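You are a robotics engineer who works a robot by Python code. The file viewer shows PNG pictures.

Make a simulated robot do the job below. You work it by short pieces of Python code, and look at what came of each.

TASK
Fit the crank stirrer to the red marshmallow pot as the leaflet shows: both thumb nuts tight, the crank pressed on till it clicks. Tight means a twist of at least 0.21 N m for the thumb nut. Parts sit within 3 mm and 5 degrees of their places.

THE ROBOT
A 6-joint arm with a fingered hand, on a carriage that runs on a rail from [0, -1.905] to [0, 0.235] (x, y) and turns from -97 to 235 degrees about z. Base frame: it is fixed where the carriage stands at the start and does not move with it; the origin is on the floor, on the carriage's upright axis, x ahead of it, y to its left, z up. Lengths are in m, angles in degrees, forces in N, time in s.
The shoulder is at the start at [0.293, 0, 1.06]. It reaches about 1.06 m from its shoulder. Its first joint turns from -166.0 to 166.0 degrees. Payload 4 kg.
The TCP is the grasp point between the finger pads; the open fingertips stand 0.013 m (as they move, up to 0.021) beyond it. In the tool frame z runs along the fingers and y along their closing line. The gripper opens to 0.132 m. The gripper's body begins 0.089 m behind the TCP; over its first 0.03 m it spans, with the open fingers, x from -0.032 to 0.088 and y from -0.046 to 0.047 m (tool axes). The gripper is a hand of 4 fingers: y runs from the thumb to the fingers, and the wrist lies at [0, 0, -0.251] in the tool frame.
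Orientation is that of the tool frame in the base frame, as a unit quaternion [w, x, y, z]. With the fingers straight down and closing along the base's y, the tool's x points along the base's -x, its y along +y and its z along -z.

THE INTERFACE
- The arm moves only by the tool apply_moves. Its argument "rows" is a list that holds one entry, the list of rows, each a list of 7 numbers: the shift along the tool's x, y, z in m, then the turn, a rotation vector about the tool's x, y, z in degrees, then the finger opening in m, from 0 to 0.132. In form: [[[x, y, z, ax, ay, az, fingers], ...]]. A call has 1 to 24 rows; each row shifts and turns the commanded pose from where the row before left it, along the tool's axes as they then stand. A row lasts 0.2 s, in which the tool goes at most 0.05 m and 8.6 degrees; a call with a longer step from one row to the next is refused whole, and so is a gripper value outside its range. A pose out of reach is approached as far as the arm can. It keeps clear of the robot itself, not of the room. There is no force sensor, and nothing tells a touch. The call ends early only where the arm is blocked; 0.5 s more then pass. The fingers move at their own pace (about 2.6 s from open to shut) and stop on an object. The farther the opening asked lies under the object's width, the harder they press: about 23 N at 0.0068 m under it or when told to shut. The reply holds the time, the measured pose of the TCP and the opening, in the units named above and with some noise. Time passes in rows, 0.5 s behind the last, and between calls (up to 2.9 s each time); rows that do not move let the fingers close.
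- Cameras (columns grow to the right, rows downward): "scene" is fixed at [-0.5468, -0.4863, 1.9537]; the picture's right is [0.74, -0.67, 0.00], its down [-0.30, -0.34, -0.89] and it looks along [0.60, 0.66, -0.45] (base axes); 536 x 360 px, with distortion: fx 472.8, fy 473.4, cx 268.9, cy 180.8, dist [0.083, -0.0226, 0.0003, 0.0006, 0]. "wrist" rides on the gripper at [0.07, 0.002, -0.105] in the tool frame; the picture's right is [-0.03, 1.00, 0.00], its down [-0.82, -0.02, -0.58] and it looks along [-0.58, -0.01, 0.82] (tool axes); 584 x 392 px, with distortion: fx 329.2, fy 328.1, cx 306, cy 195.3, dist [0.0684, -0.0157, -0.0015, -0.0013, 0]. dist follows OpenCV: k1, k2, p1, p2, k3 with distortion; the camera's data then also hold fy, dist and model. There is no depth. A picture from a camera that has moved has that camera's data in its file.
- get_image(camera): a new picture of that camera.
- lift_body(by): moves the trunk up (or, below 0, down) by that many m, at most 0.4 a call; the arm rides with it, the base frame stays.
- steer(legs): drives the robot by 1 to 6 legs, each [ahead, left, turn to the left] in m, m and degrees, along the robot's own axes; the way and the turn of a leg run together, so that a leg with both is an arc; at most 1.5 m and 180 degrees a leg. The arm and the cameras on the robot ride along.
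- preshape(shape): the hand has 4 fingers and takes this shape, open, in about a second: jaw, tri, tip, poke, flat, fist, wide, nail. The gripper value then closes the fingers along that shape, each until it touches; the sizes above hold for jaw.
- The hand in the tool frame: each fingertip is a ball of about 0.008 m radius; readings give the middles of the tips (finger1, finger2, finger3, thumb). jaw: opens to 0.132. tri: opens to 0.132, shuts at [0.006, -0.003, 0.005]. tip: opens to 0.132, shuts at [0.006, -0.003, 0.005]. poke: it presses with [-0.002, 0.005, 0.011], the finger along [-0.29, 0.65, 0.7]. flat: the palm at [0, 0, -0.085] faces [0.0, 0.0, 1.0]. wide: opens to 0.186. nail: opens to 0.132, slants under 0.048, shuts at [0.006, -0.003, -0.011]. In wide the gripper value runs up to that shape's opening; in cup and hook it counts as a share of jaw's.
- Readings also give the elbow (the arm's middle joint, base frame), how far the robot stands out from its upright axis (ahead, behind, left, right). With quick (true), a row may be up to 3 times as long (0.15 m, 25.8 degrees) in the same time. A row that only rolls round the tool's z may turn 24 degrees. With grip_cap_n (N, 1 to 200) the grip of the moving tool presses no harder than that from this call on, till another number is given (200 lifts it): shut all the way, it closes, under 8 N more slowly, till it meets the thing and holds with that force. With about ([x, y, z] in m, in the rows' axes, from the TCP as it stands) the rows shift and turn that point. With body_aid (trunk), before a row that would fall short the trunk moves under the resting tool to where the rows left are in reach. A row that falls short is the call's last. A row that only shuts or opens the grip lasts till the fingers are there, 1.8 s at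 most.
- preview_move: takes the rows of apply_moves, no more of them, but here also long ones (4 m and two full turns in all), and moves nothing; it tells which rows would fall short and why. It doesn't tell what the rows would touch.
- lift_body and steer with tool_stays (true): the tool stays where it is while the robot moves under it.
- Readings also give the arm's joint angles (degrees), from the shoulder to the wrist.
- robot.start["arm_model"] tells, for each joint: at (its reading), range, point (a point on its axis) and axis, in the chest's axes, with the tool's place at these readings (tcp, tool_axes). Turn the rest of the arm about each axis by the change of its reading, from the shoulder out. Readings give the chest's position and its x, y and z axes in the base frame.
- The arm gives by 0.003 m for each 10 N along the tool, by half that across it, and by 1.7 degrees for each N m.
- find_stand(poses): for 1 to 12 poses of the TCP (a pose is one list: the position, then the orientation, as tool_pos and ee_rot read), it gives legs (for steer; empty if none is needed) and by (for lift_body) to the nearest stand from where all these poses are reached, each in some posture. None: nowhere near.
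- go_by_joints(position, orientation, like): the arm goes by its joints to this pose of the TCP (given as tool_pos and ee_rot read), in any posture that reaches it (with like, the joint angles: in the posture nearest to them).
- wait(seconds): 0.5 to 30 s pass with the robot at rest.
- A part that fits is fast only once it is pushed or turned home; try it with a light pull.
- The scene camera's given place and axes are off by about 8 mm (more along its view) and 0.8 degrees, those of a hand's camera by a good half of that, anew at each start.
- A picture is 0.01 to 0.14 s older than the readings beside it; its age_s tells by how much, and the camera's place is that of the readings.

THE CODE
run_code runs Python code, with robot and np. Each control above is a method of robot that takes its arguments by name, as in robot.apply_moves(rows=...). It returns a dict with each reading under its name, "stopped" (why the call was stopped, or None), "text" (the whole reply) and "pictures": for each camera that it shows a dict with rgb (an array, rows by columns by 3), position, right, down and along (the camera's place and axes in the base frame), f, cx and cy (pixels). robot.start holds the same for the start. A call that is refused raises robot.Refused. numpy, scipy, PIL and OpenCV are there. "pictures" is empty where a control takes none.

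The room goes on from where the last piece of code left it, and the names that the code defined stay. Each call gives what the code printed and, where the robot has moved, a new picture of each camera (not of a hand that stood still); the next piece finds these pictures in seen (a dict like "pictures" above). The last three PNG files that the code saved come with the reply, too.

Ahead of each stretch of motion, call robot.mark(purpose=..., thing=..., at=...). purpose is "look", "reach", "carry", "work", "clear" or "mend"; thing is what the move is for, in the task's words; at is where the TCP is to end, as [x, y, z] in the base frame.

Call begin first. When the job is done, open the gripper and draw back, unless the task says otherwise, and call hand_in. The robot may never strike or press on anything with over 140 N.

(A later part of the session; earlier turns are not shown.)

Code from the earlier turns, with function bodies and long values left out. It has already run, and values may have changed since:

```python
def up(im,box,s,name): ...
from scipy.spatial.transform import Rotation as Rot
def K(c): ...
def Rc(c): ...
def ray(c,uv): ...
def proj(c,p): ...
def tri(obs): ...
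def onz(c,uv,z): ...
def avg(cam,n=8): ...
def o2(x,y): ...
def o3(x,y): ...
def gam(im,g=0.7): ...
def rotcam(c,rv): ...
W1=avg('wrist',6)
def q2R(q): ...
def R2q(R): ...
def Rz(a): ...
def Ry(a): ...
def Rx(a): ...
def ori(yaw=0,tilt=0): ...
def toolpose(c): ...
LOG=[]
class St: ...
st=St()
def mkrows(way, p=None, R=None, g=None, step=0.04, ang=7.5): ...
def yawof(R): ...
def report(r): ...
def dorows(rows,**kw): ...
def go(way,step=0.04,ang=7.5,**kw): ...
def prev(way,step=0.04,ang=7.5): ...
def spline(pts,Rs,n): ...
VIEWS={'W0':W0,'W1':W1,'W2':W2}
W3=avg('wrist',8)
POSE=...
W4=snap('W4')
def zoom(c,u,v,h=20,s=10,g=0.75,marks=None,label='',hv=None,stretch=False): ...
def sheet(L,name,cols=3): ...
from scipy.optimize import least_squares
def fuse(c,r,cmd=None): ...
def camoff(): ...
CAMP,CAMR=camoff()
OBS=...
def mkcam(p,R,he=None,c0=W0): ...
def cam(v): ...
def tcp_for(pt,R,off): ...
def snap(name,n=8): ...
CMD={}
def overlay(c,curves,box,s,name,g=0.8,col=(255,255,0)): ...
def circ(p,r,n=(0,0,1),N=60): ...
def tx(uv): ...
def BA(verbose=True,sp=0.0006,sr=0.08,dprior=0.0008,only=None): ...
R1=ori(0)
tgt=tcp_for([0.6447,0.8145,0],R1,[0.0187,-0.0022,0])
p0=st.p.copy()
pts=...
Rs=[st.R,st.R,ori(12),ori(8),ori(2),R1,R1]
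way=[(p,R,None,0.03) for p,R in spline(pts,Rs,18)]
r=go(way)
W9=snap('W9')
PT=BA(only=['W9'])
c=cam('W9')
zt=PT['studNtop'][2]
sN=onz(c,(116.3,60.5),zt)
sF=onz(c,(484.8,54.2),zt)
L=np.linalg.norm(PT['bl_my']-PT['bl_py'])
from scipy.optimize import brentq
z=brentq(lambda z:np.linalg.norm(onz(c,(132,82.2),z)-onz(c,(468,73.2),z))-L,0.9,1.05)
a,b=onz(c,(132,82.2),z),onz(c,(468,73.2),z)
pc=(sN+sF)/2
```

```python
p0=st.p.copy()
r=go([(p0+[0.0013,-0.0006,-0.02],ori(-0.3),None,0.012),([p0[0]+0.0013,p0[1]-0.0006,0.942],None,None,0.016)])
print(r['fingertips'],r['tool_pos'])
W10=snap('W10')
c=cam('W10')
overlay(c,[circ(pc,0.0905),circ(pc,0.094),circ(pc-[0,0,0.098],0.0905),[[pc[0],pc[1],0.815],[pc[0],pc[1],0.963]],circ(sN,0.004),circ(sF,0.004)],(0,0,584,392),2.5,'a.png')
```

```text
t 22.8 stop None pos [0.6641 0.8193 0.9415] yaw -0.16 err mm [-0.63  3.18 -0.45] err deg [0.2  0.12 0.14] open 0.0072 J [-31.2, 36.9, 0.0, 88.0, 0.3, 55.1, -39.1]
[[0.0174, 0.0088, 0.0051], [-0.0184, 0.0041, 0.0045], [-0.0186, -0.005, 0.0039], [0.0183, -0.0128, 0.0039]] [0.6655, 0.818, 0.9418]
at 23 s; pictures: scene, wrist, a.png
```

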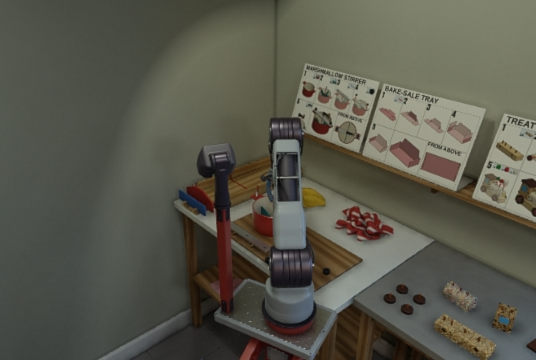

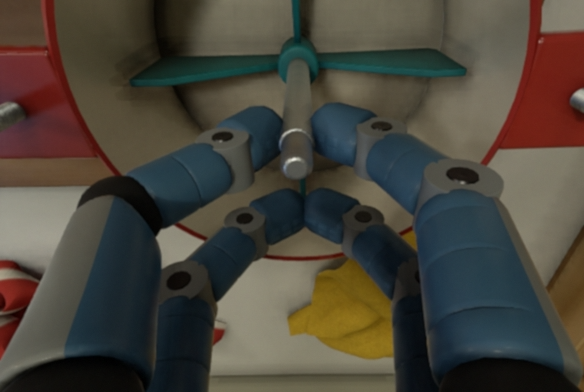

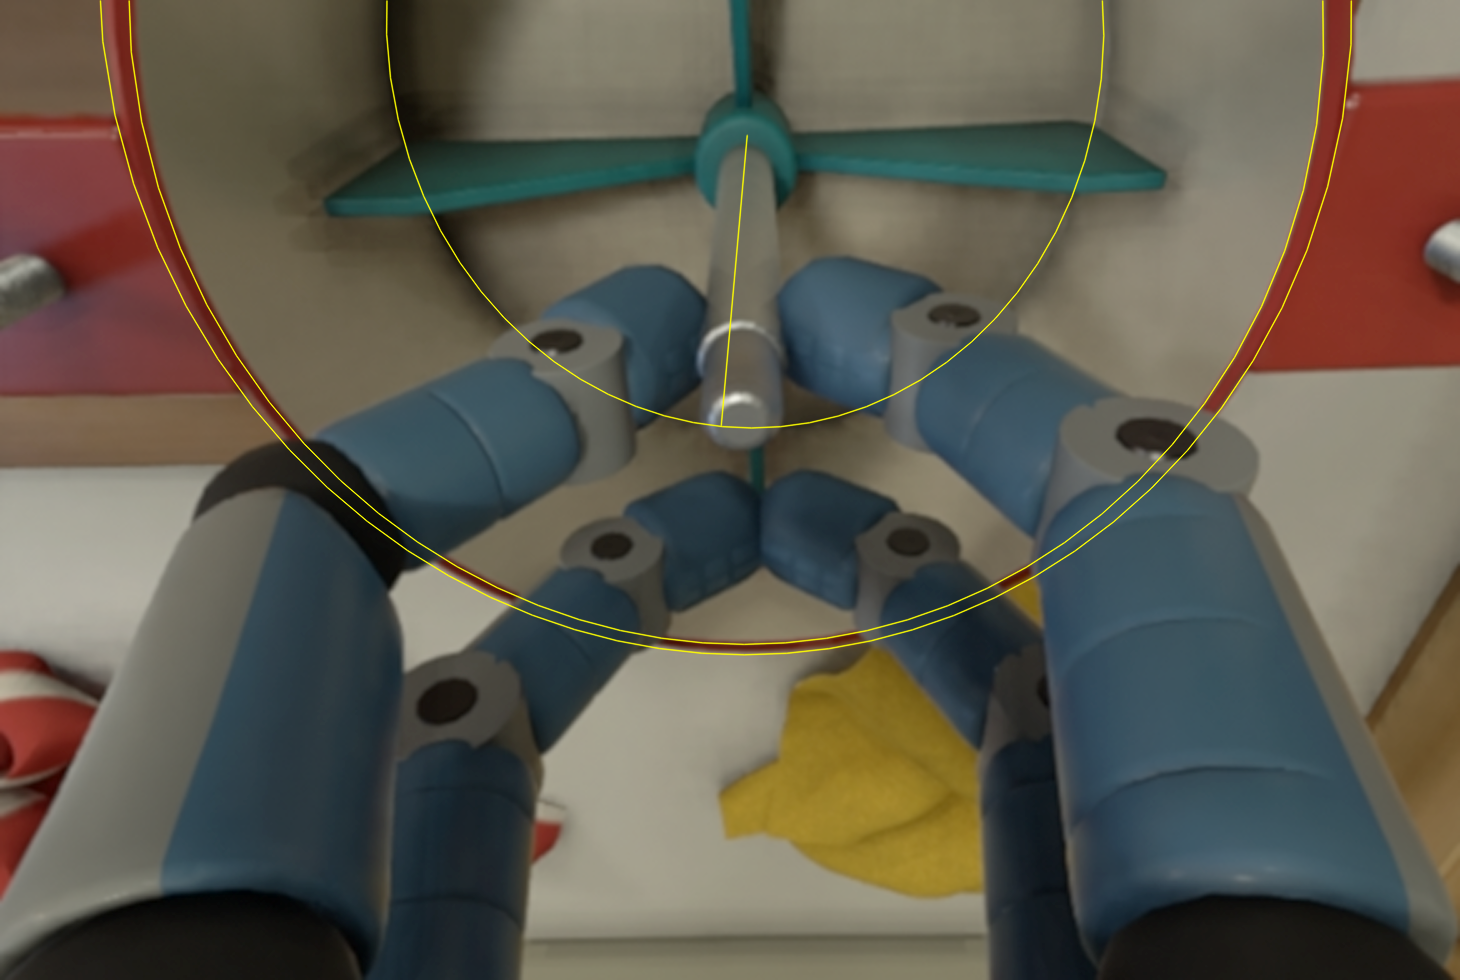

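```python
from scipy.ndimage import map_coordinates,gaussian_filter
def samp(im,uv): return map_coordinates(im,[uv[:,1],uv[:,0]],order=1,mode='nearest')
def edges(c,chan,P,Pn,w=4,sign=1,thr=5):
    # P: 3D points on the model edge, Pn: points a bit outward; finds the strongest rise of chan outward
    U=proj(c,P);N=proj(c,Pn)-U;N/=np.linalg.norm(N,axis=1)[:,None];out=[]
    t=np.arange(-w,w+.01,0.1)
    H,W=chan.shape
    for i,(u,n) in enumerate(zip(U,N)):
        if not(3<u[0]<W-4 and 3<u[1]<H-4): continue
        g=sign*(samp(chan,u+np.outer(t+.7,n))-samp(chan,u+np.outer(t-.7,n)));k=np.argmax(g)
        if g[k]<thr or k in(0,len(t)-1): continue
        m=np.clip(g-0.6*g[k],0,None)*(abs(t-t[k])<2);tt=(m*t).sum()/m.sum()
        out.append((i,u+tt*n,n))
    return out
def red(c): a=c['rgb'].astype(float);return a[...,0]-a[...,1]
def rimfit(c,pc,r=0.0905,fitr=False,fitz=False):
    x=np.array([pc[0],pc[1],pc[2],r])
    for it in range(2):
        P=circ(x[:3],x[3],N=240);Pn=circ(x[:3],x[3]+0.001,N=240)
        E=edges(c,red(c),P,Pn,w=4,thr=12)
        ch=red(c);E=[e for e in E if samp(ch,(e[1]+1.5*e[2])[None])[0]>30 and 0<samp(ch,(e[1]-3*e[2])[None])[0]<22]
        idx=[e[0] for e in E];U=np.array([e[1] for e in E]);N=np.array([e[2] for e in E])
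        def f(y):
            z=y[2] if fitz else pc[2];rr=y[3] if fitr else r
            return np.r_[((proj(c,circ([y[0],y[1],z],rr,N=240)[idx])-U)*N).sum(1),(y[2]-pc[2])*10,(y[3]-r)*10]
        s=least_squares(f,x,x_scale=0.001,loss='cauchy',f_scale=0.4);x=s.x
    return x,len(E),np.median(abs(s.fun))
for v in ('W3','W9','W10'): print(v,rimfit(cam(v),pc,fitr=True),rimfit(cam(v),pc,fitz=True))
sheet([zoom(W10,148,70,label='W10'),zoom(W10,450,63,label='W10'),zoom(W10,298,58,h=25,s=8,label='W10')],'a.png')
```

```text
W3 (array([0.6443, 0.8148, 0.9118, 0.0905]), 222, np.float64(0.14766705578610706)) (array([0.6444, 0.8148, 0.9116, 0.0905]), 222, np.float64(0.14766646145260187))
W9 (array([0.6452, 0.8149, 0.9118, 0.0905]), 60, np.float64(0.12914766020184404)) (array([0.6451, 0.8149, 0.9118, 0.0905]), 60, np.float64(0.1291478187011733))
W10 (array([0.6453, 0.8154, 0.9118, 0.09  ]), 87, np.float64(0.08014085147930228)) (array([0.6456, 0.8153, 0.9111, 0.0905]), 87, np.float64(0.08014051253430711))
at 23 s; pictures: a.png
```

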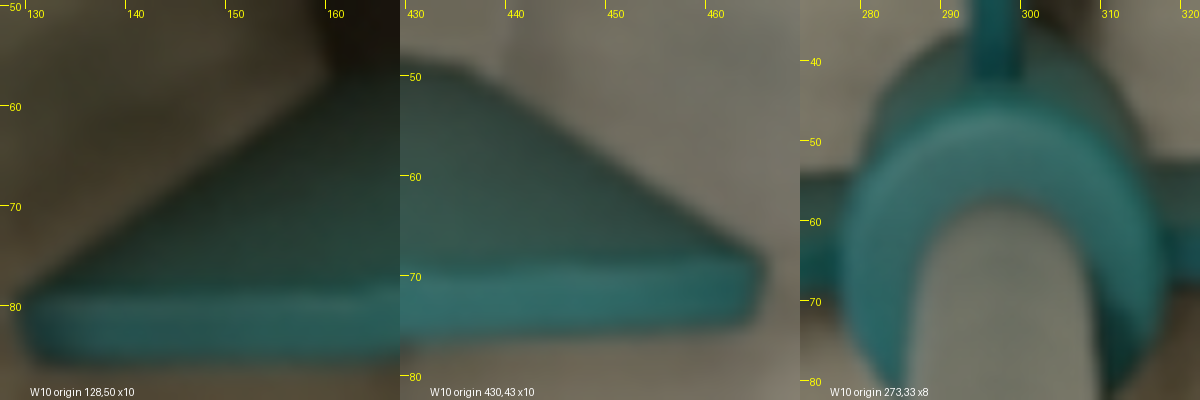

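```python
c=cam('W10')
z=brentq(lambda z:np.linalg.norm(onz(c,(130,82.7),z)-onz(c,(465.6,71.3),z))-L,0.8,1.0)
a,b=onz(c,(130,82.7),z),onz(c,(465.6,71.3),z);print(a,b,(a+b)/2,np.degrees(np.arctan2(a[0]-b[0],b[1]-a[1])))
print('top',onz(c,(296,169.5),z+0.0907),'hub',onz(c,(297.9,66.5),z-0.026))
c5=cam('W5');print('hub at rest',onz(c5,(297.5,88.5),0.8623-0.026),(onz(c5,OBS['bl_my']['W5'],.8623)+onz(c5,OBS['bl_py']['W5'],.8623))/2,onz(c5,OBS['shaft']['W5'],.953))
```

```text
[0.6459 0.7291 0.872 ] [0.6446 0.9011 0.872 ] [0.6453 0.8151 0.872 ] 0.46157592740686837
top [0.6457 0.8173 0.9627] hub [0.6458 0.8153 0.846 ]
hub at rest [0.7072 0.5125 0.8363] [0.706  0.5128 0.8623] [0.707  0.5127 0.953 ]
at 23 s; pictures: none, as the robot has not moved
```

```python
r=go([(st.p+[0,-0.0003,-0.007],None,None,0.0025)])
W11=snap('W11')
robot.mark(purpose='clear',thing='stirrer paddle',at=[0.63,0.816,1.02])
r=dorows([[0,0,0,0,0,0,0.04]])
print(r['fingertips'])
W12=snap('W12')
c=cam('W12');x,n,e=rimfit(c,pc,fitz=True);print(x,n,e)
sheet([zoom(W11,150,70,label='W11'),zoom(W11,450,63,label='W11'),zoom(W11,296,168,label='W11'),zoom(W12,150,70,label='W12'),zoom(W12,450,63,label='W12'),zoom(W12,294,168,label='W12')],'a.png')
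```

```text
t 23.7 stop None pos [0.6648 0.8193 0.9363] yaw -0.15 err mm [0.07 3.47 1.32] err deg [0.3  0.23 0.15] open 0.0075 J [-31.1, 37.3, 0.0, 88.2, 0.4, 54.5, -39.2]
t 25.4 stop None pos [0.6646 0.8192 0.9356] yaw -0.17 err mm [-0.08  3.41  0.64] err deg [0.23 0.21 0.13] open 0.0396 J [-31.1, 37.3, 0.0, 88.2, 0.4, 54.4, -39.2]
[[0.0183, 0.0278, 0.0042], [-0.0182, 0.0268, 0.0057], [-0.0179, -0.0268, 0.0052], [0.0179, -0.0285, 0.0058]]
[0.6455 0.8154 0.911  0.0905] 95 0.09714746428455859
at 25 s; pictures: scene, wrist, a.png
```

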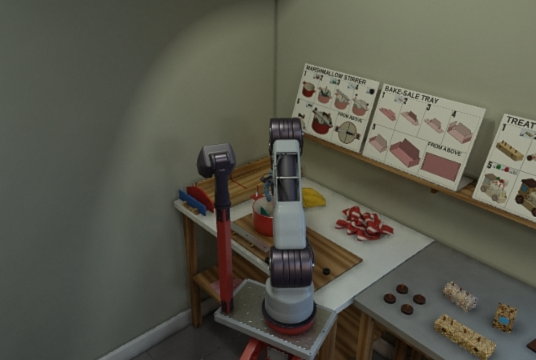

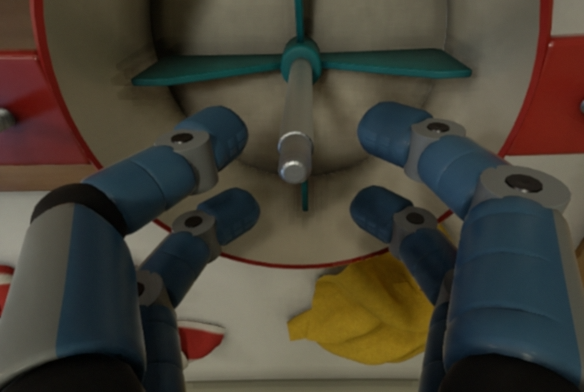

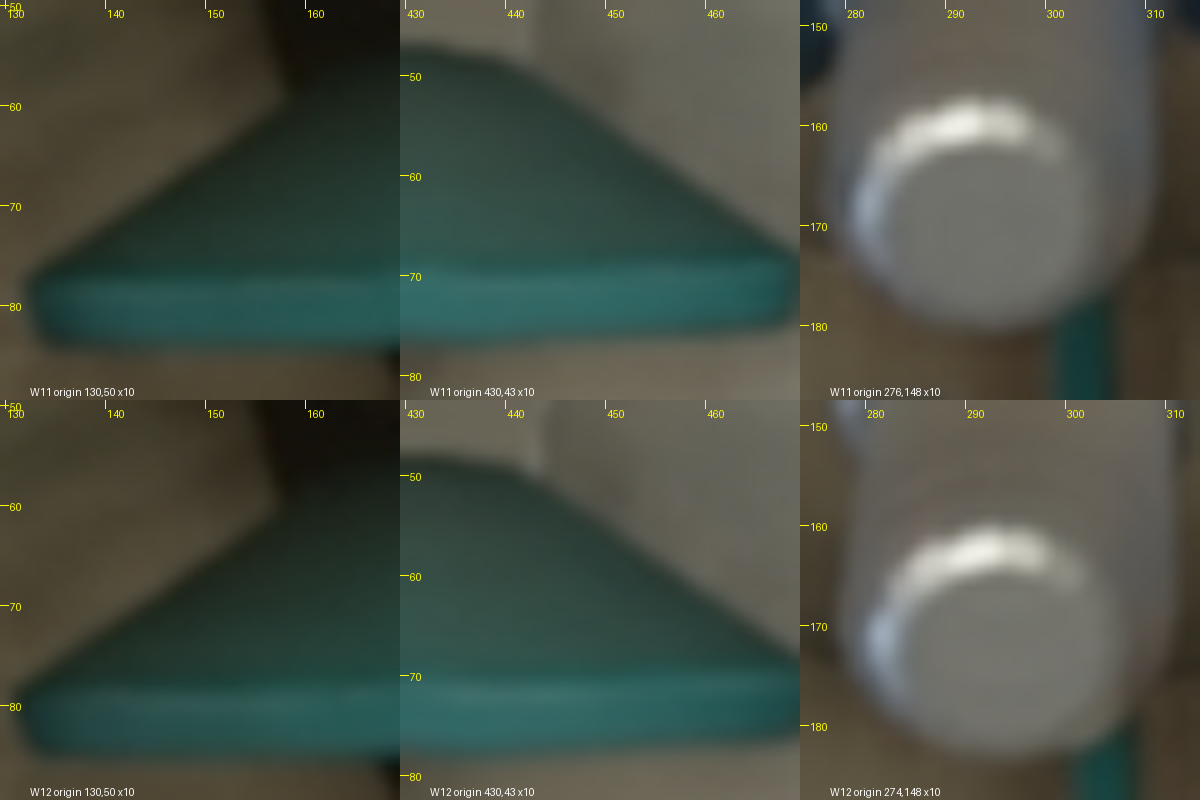

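```python
c=cam('W12')
z=brentq(lambda z:np.linalg.norm(onz(c,(132,81.8),z)-onz(c,(471,73),z))-L,0.8,1.0)
a,b=onz(c,(132,81.8),z),onz(c,(471,73),z);print((a+b)/2,np.degrees(np.arctan2(a[0]-b[0],b[1]-a[1])),'top',onz(c,(294,173.2),z+0.0907))
c=cam('W3');print('bridge edge',onz(c,(225.5,28.5),0.831),onz(c,(496.5,19),0.831),PT['h1'],PT['h2'],PT['h3'])
print('dowel ends',onz(c,(300,37.5),0.82),onz(c,(414.5,33),0.82))
ct=mkcam(np.zeros(3),np.eye(3))
for n,uv in [('open',(568,193)),('0.026',(527,184)),('0.0275',(523,184)),('0.015',(489,178)),('0.009',(463,175.5))]:
    o,d=ray(ct,uv);print(n,o+d*(0.028-o[0])/d[0])
p0=st.p.copy()
pts=[p0,p0+[0,0,0.035],p0+[-0.012,0,0.062],[0.58,0.815,1.012],[0.50,0.815,0.995],[0.479,0.815,0.965]]
Rs=[st.R,st.R,ori(4),ori(45),ori(80),ori(90)]
sp_=spline(pts,Rs,16)
way=[(p,R,0.04 if i<3 else 0.132,0.04) for i,(p,R) in enumerate(sp_)]
rows=mkrows(way,ang=8.5)[0];print(len(rows),robot.preview_move(rows=[rows])['text'])
r=dorows(rows[:3]+rows[3:]) if False else None
robot.mark(purpose='reach',thing='bridge bar',at=[0.479,0.815,0.831])
r=dorows(rows)
W13=snap('W13')
up(gam(W13['rgb'],0.8),(0,0,584,392),2.5,'a.png')
```

```text
[0.6448 0.8171 0.8676] -0.013286977370651062 top [0.6457 0.8166 0.9583]
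bridge edge [0.5074 0.68   0.831 ] [0.5074 0.9498 0.831 ] [0.4903 0.6992 0.8314] [0.4906 0.8149 0.8309] [0.4906 0.9303 0.8313]
dowel ends [0.5187 0.7549 0.82  ] [0.5182 0.8751 0.82  ]
open [ 0.028   0.0574 -0.0472]
0.026 [ 0.028   0.0512 -0.0435]
0.0275 [ 0.028   0.0504 -0.0435]
0.015 [ 0.028   0.0443 -0.0408]
0.009 [ 0.028   0.039  -0.0395]
20 every row is in reach
fingertips at the last pose, as now bent (base frame): [[0.45, 0.798, 0.959], [0.451, 0.834, 0.959], [0.505, 0.834, 0.959], [0.506, 0.798, 0.959]]
t 29.9 stop None pos [0.4743 0.8149 0.9644] yaw 89.90 err mm [-4.74 -0.12 -0.61] err deg [ 0.15 -0.18 -0.1 ] open 0.1318 J [-47.5, 23.9, 0.0, 107.0, -0.2, 48.9, -112.6]
at 30 s; pictures: scene, wrist, a.png
```

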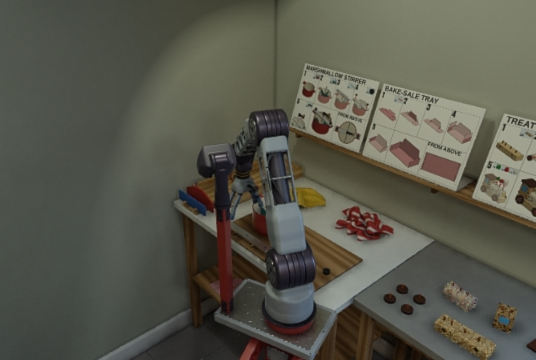

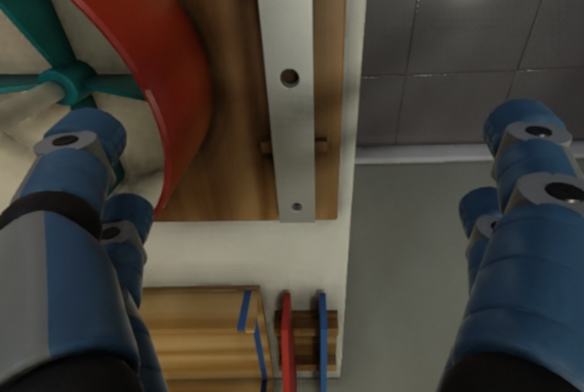

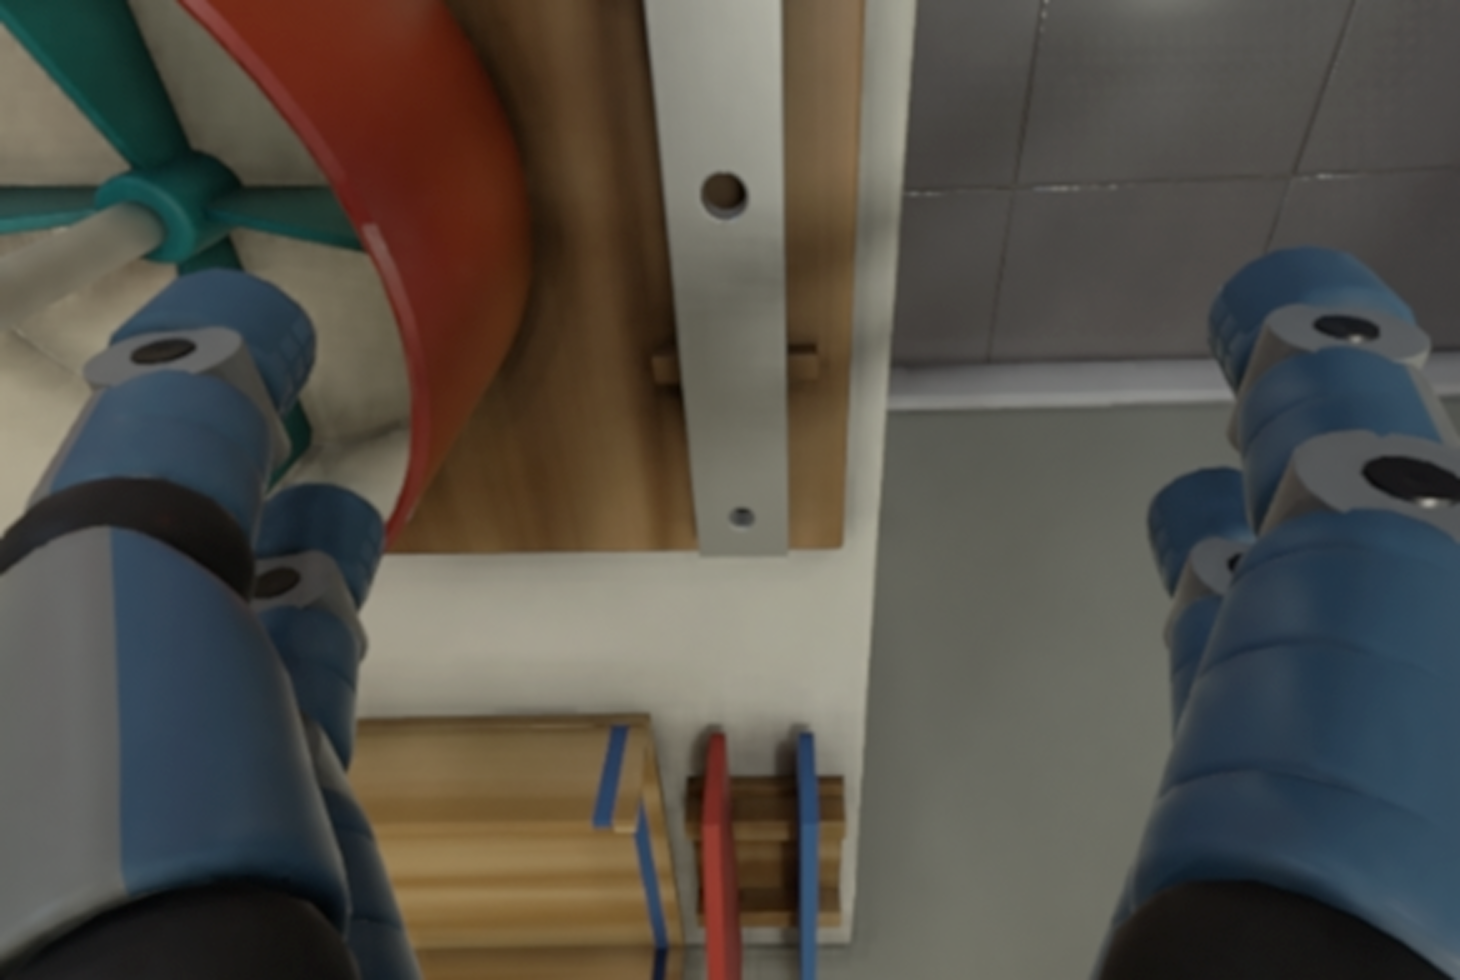

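```python
print(r['tool_pos'],r['ee_rot'])
rr=robot.preshape(shape='jaw');print(rr['tool_pos'],rr['fingertips'])
# readings that belong to each view
RD={'W2':0,'W3':1,'W4':2}
def match():
    out={}
    for v,c in VIEWS.items():
        if v in('W0','W1'): continue
        p,R=toolpose(c);k=int(np.argmin([np.linalg.norm(l[1]-p)+np.linalg.norm(l[2]-R) for l in LOG]));out[v]=LOG[k][0]
    return out
RD=match()
offs=np.array([q2R(RD[v]['ee_rot']).T@(VIEWS[v]['position']-np.array(RD[v]['tool_pos'])) for v in RD])
for v,o in zip(RD,offs): print(v,o,np.round(1e3*(np.array(RD[v]['tool_pos'])-CMD[v][0]),1) if v in CMD else '',np.round(np.degrees(Rot.from_matrix(q2R(RD[v]['ee_rot']).T@Rc(VIEWS[v])@CAMR.T).as_rotvec()),2))
sheet([zoom(W13,290,78,label='W13'),zoom(W13,297,212,label='W13'),zoom(W13,325,148,label='W13'),zoom(W13,330,215,label='W13'),zoom(W13,267,148,label='W13'),zoom(W1,378,308,label='W1')],'a.png')
```

```text
[0.4778, 0.8158, 0.9636] [-0.002, 0.707, -0.707, 0.0]
[0.4781, 0.8159, 0.9639] [[0.0179, 0.0736, 0.0047], [-0.0175, 0.0738, 0.0051], [-0.0184, -0.0742, 0.0058], [0.0171, -0.0739, 0.0064]]
W2 [ 0.0715  0.0014 -0.1067]  [-0.12 -0.02  0.1 ]
W3 [ 0.0706  0.0009 -0.1039]  [ 0.03 -0.08  0.17]
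W4 [ 0.0698  0.0004 -0.1039]  [-0.06 -0.14  0.04]
W5 [ 0.0705  0.0014 -0.1055] [-0.8  1.3 -0.8] [-0.07  0.02 -0.04]
W6 [ 0.0709  0.0004 -0.1048] [ 0.8  1.2 -0.9] [-0.08 -0.05 -0.  ]
W7 [ 0.0708  0.0003 -0.1049] [ 0.9  2.6 -0.8] [-0.1   0.03  0.01]
W8 [ 0.0703  0.0018 -0.1047] [ 0.5  1.8 -1. ] [-0.02  0.15  0.04]
W9 [ 0.0706  0.     -0.105 ] [-0.1  1.2 -0.2] [-0.02  0.02  0.09]
W10 [ 0.0721  0.0009 -0.1044] [ 0.8  1.9 -0.2] [ 0.03 -0.11  0.04]
W11 [ 0.0703  0.0004 -0.1046] [-0.1  2.5  1.5] [-0.07  0.    0.03]
W12 [ 0.0709  0.0009 -0.105 ] [0.3 2.1 0.4] [ 0.   -0.02  0.05]
W13 [ 0.0714  0.0032 -0.1056] [-1.2  0.8 -1.4] [0.02 0.01 0.1 ]
at 31 s; pictures: scene, wrist, a.png
```

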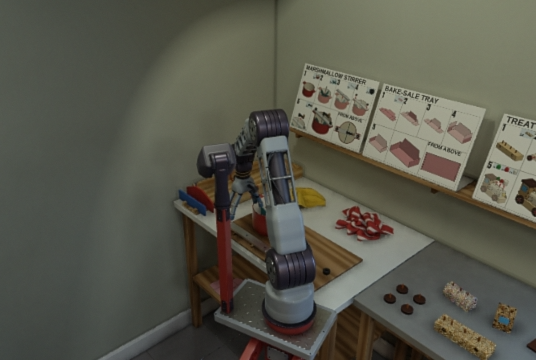

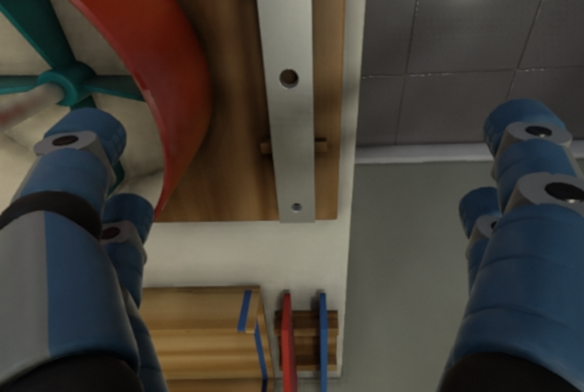

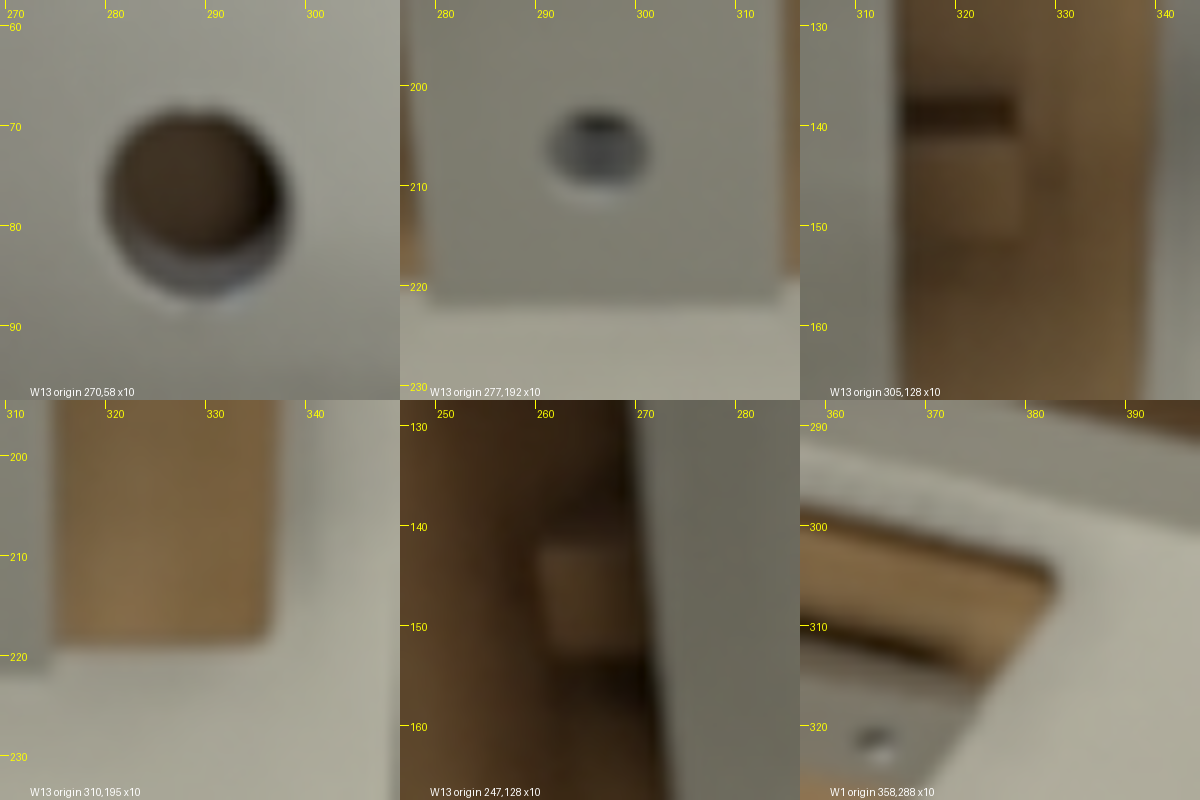

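```python
CAMP=np.array([0.0699,0.0023,-0.105]);CB=np.array([-0.00085,-0.00155,0])
def toolpose(c):
    R=Rot.from_matrix(Rc(c)@CAMR.T).as_matrix()
    return np.array(c['position'])-CB-R@CAMP,R
for v in RD: POSE[v]=fuse(VIEWS[v],RD[v])
OBS['h2']['W13']=(289.3,77.6);OBS['h3']['W13']=(296.1,206.4)
OBS['bcor']={'W13':(279.3,222.3),'W3':(496.5,19)}
OBS['bc3']={'W13':(336.6,219),'W1':(383.6,305.8)}
PT=BA(only=['W13','W9'],dprior=0.0015)
c=cam('W13');zb=(PT['h2'][2]+PT['h3'][2])/2
e1,e2=onz(c,(279.3,222.3),zb),onz(c,(314.5,222),zb);print(e1,e2,np.linalg.norm(e1-e2))
print('hole d',np.linalg.norm(onz(c,(279.8,77.6),zb)-onz(c,(298.8,77.6),zb)),np.linalg.norm(onz(c,(290.8,206.4),zb)-onz(c,(301.4,206.4),zb)))
e=onz(c,(289.3,87.2),zb);o,d=ray(c,(289.8,83));print('hole wall',e,o+d*(e[1]-o[1])/d[1])
print(rimfit(cam('W3'),pc,fitz=True),rimfit(cam('W9'),pc,fitz=True),rimfit(cam('W12'),pc,fitz=True))
overlay(c,[circ([0.6455,0.815,0.9115],0.094),circ([0.6455,0.815,0.9115],0.0905),circ([0.6455,0.815,0.81],0.094),[[0.6457,0.8166,0.81],[0.6457,0.8166,0.90]]],(0,0,400,260),3,'a.png')
```

```text
cost 19.30707116893774 HE p [ 0.071   0.0038 -0.1061] +- [0.7212 0.4439 2.0761] dr [ 0.473  -0.3539  0.0715] +- [0.1031 0.0936 0.0767] disc [ 0.0278  0.0688 -0.0161]
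studNtop [0.6451 0.6977 0.9311] {'W4': [0.0, 0.2], 'W3': [-0.2, -0.2], 'W1': [0.2, 0.1], 'W9': [0.0, -0.1]}
studNbase [0.645  0.6976 0.9118] {'W4': [-0.1, -0.1], 'W3': [0.3, 0.0], 'W1': [0.1, 0.2], 'W9': [-0.1, 0.1]}
studFbase [0.6446 0.9293 0.913 ] {'W3': [0.3, -0.0], 'W1': [-0.2, -0.1], 'W9': [-0.1, -0.0]}
h2 [0.4901 0.8139 0.8309] {'W3': [-0.0, -0.2], 'W1': [-0.1, -0.0], 'W13': [-0.1, 0.1]}
h3 [0.4903 0.9294 0.8307] {'W3': [0.0, 0.0], 'W1': [-0.4, -0.3], 'W13': [0.0, 0.2]}
bc2 [0.7491 0.9631 0.8091] {'W9': [0.2, -0.0], 'W3': [-0.2, 0.0]}
bcor [0.5074 0.9501 0.8283] {'W13': [0.1, -0.0], 'W3': [0.0, 0.1]}
bc3 [0.4507 0.9642 0.8075] {'W13': [0.0, -0.2], 'W1': [0.3, 0.2]}
W13 [0.19 0.2  0.04] [ 0.   -0.01  0.01] vs cmd [-0.97  1.01 -1.16]
W9 [-0.18 -0.27  0.  ] [-0.    0.01  0.01] vs cmd [-0.25  0.67 -0.2 ]
[0.5071 0.948  0.8308] [0.4736 0.9482 0.8308] 0.03347272332879055
hole d 0.013410316943089145 0.009723256466109192
hole wall [0.4904 0.8205 0.8308] [0.4905 0.8205 0.8212]
(array([0.644 , 0.814 , 0.9115, 0.0905]), 222, np.float64(0.130037666636235)) (array([0.6448, 0.8141, 0.9118, 0.0905]), 61, np.float64(0.13438416856095087)) (array([0.6452, 0.8148, 0.911 , 0.0905]), 95, np.float64(0.09828584757596719))
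at 31 s; pictures: a.png
```

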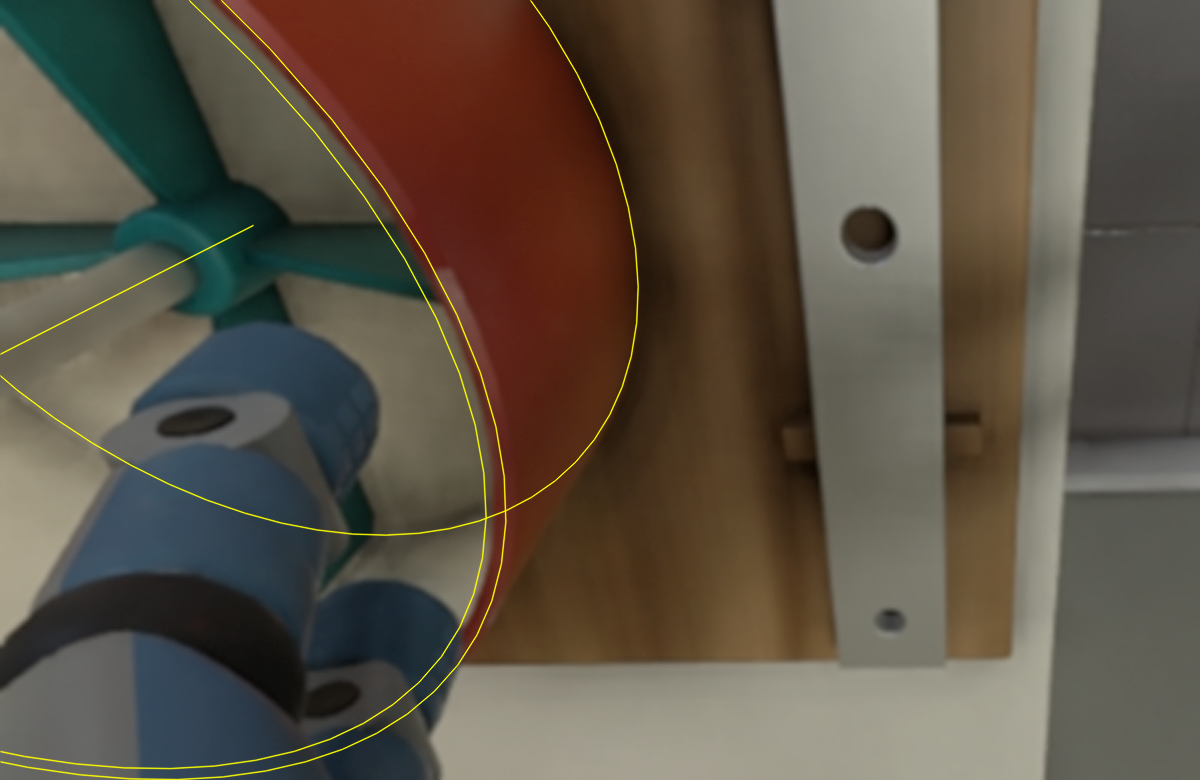

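```python
r=go([([0.4805,0.8135,0.935],ori(90),0.062,0.0045),([0.4805,0.8135,0.85],None,0.062,0.02),([0.4805,0.8135,0.832],None,0.062,0.009)])
print(r['fingertips'],r['tool_pos'])
W14=snap('W14')
ct=mkcam(np.zeros(3),np.eye(3))
c=cam('W14')
def bar(c0,yaw=0,w=0.017,l=0.135):
    R=Rz(yaw);return [np.array(c0)+R@np.array(p) for p in [(-w,-l,0),(-w,-.05,0),(-w,0,0),(-w,.05,0),(-w,l,0),(w,l,0),(w,.05,0),(w,0,0),(w,-.05,0)]][1:]
overlay(c,[circ(PT['h2'],0.0065),circ(PT['h3'],0.005),bar(PT['h2'])],(0,0,584,392),2.5,'a.png')
```

```text
t 34.0 stop None pos [0.4804 0.8155 0.8329] yaw 89.80 err mm [-0.08  2.05  0.94] err deg [ 0.11 -0.13 -0.2 ] open 0.0618 J [-47.1, 36.2, 0.0, 111.3, -0.2, 32.4, -112.8]
[[0.0179, 0.0387, 0.0047], [-0.0182, 0.0398, 0.0051], [-0.0175, -0.0392, 0.0047], [0.0183, -0.0393, 0.0049]] [0.4809, 0.8142, 0.831]
at 34 s; pictures: scene, wrist, a.png
```

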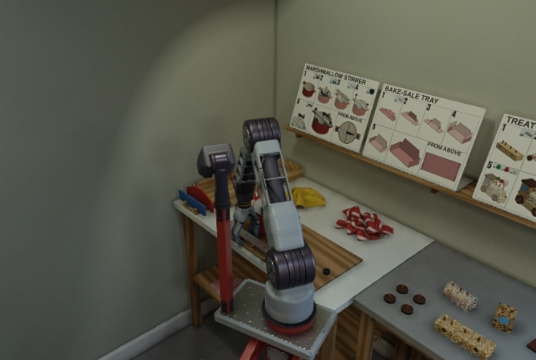

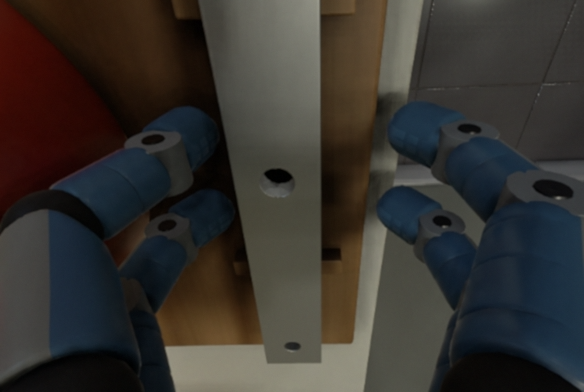

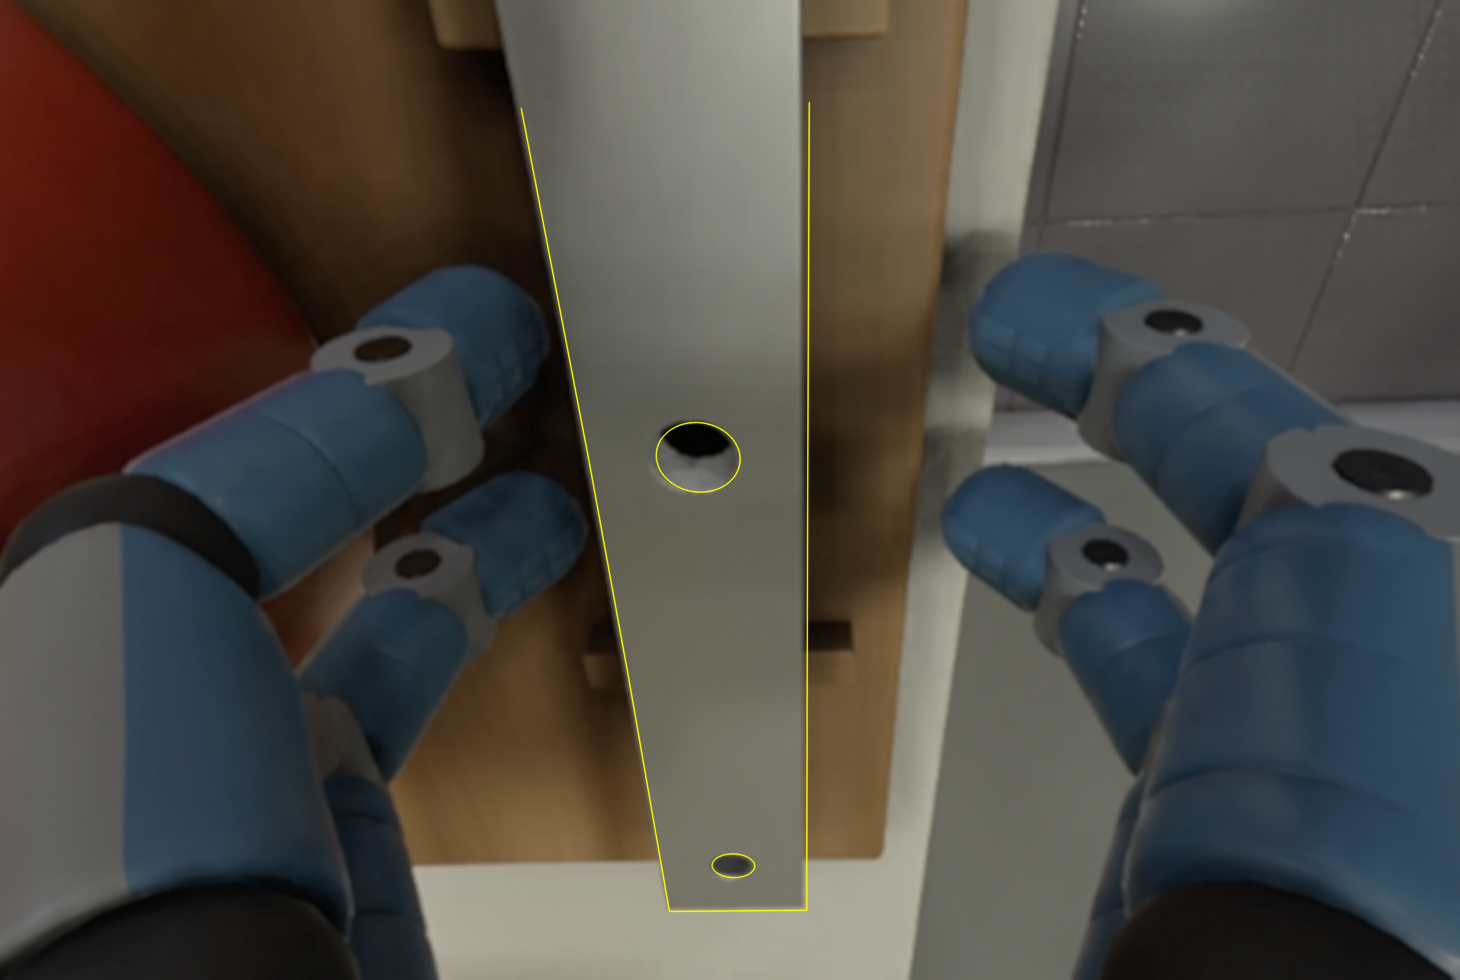

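```python
r=dorows([[0,0,0,0,0,0,0.0]],grip_cap_n=20)
print(r['fingertips'],r['tool_pos'])
W15=snap('W15')
c=cam('W15')
overlay(c,[circ(PT['h2'],0.0065),circ(PT['h3'],0.005),bar(PT['h2'])],(0,0,584,392),2.5,'a.png')
```

```text
t 35.2 stop None pos [0.4803 0.8156 0.8333] yaw 89.81 err mm [-0.17  2.07  1.26] err deg [ 0.13 -0.13 -0.19] open 0.0454 J [-47.1, 36.2, 0.0, 111.3, -0.2, 32.4, -112.8]
[[0.0183, 0.0267, 0.0047], [-0.0174, 0.026, 0.0051], [-0.0178, -0.0307, 0.0053], [0.0184, -0.0344, 0.0051]] [0.4809, 0.8142, 0.8313]
at 36 s; pictures: scene, wrist, a.png
```

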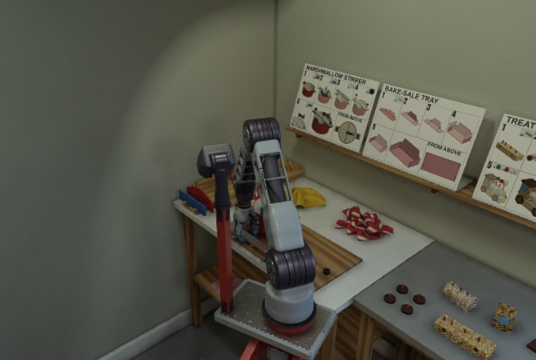

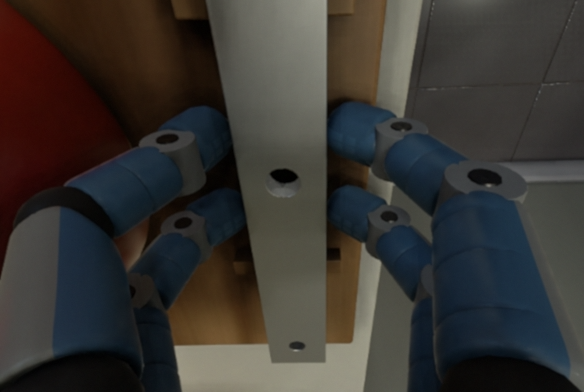

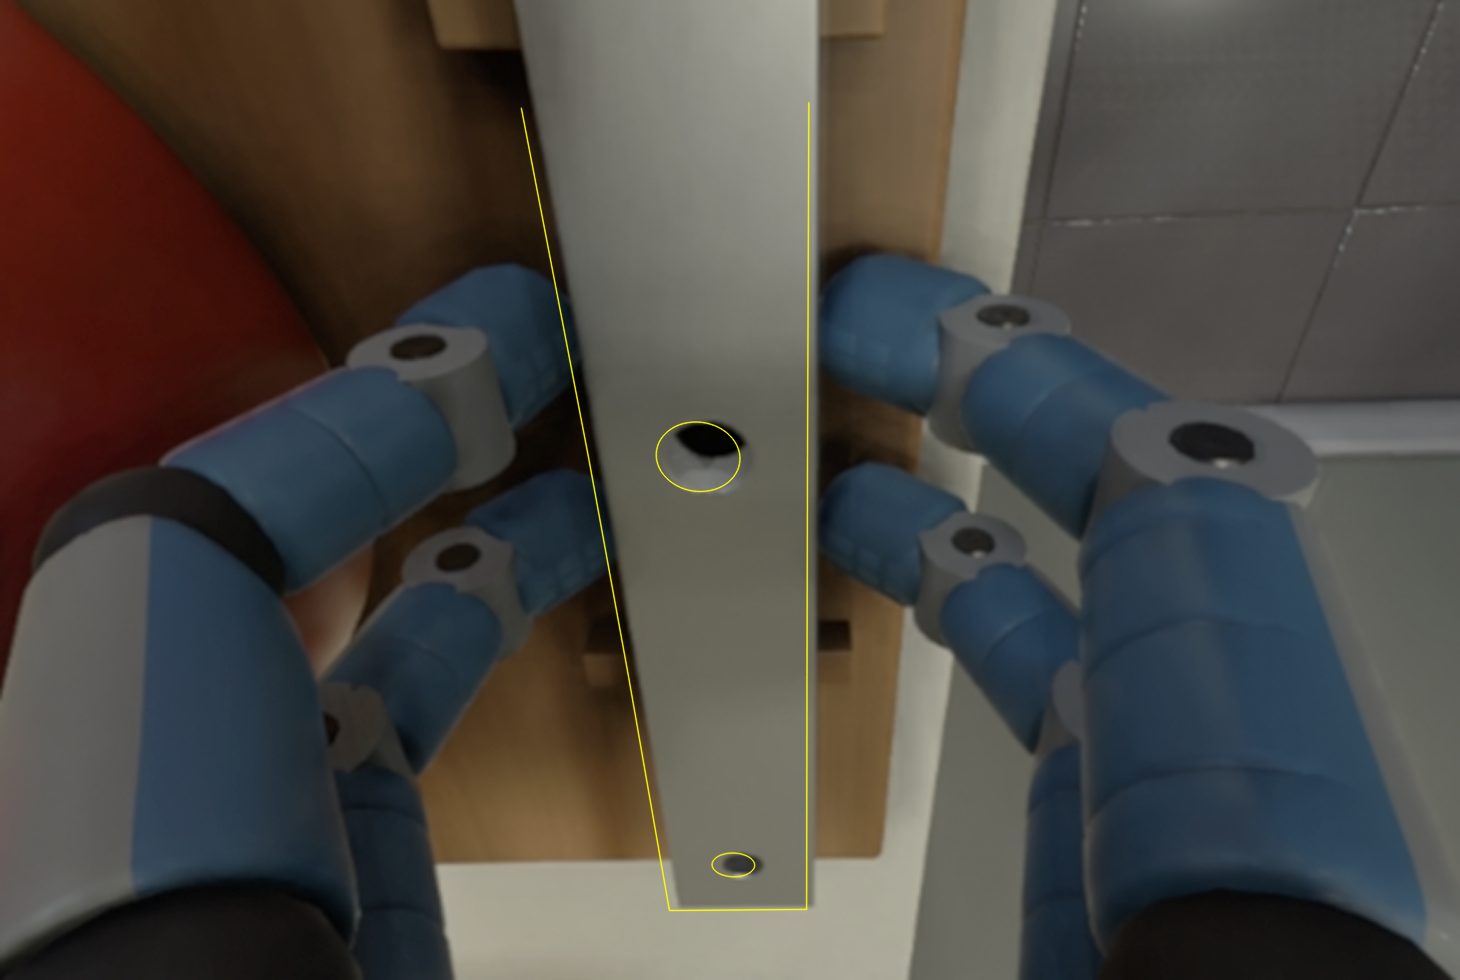

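```python
robot.mark(purpose='carry',thing='bridge bar',at=[0.638,0.814,0.922])
r=go([(st.p+[0,0,0.0],None,None),(st.p+[0,0,0.024],None,None,0.008)])
print(r['fingertips'],r['tool_pos'])
W16=snap('W16')
up(gam(W16['rgb'],0.8),(0,0,584,392),2.5,'a.png')
sheet([zoom(W14,279,183,h=25,s=8,label='W14'),zoom(W14,293,352,h=32,hv=20,s=6,label='W14'),zoom(W16,285,183,h=25,s=8,label='W16'),zoom(W16,297,352,h=32,hv=20,s=6,label='W16')],'b.png',2)
```

```text
t 37.3 stop None pos [0.4806 0.8147 0.8567] yaw 89.81 err mm [0.05 1.21 0.69] err deg [ 0.14 -0.2  -0.19] open 0.036 J [-47.1, 33.6, 0.0, 111.0, -0.1, 35.2, -112.9]
[[0.0176, 0.0132, 0.0034], [-0.0182, 0.0132, 0.0035], [-0.0183, -0.0287, 0.0044], [0.0183, -0.0299, 0.0042]] [0.4794, 0.8144, 0.8567]
at 37 s; pictures: scene, wrist, a.png, b.png
```

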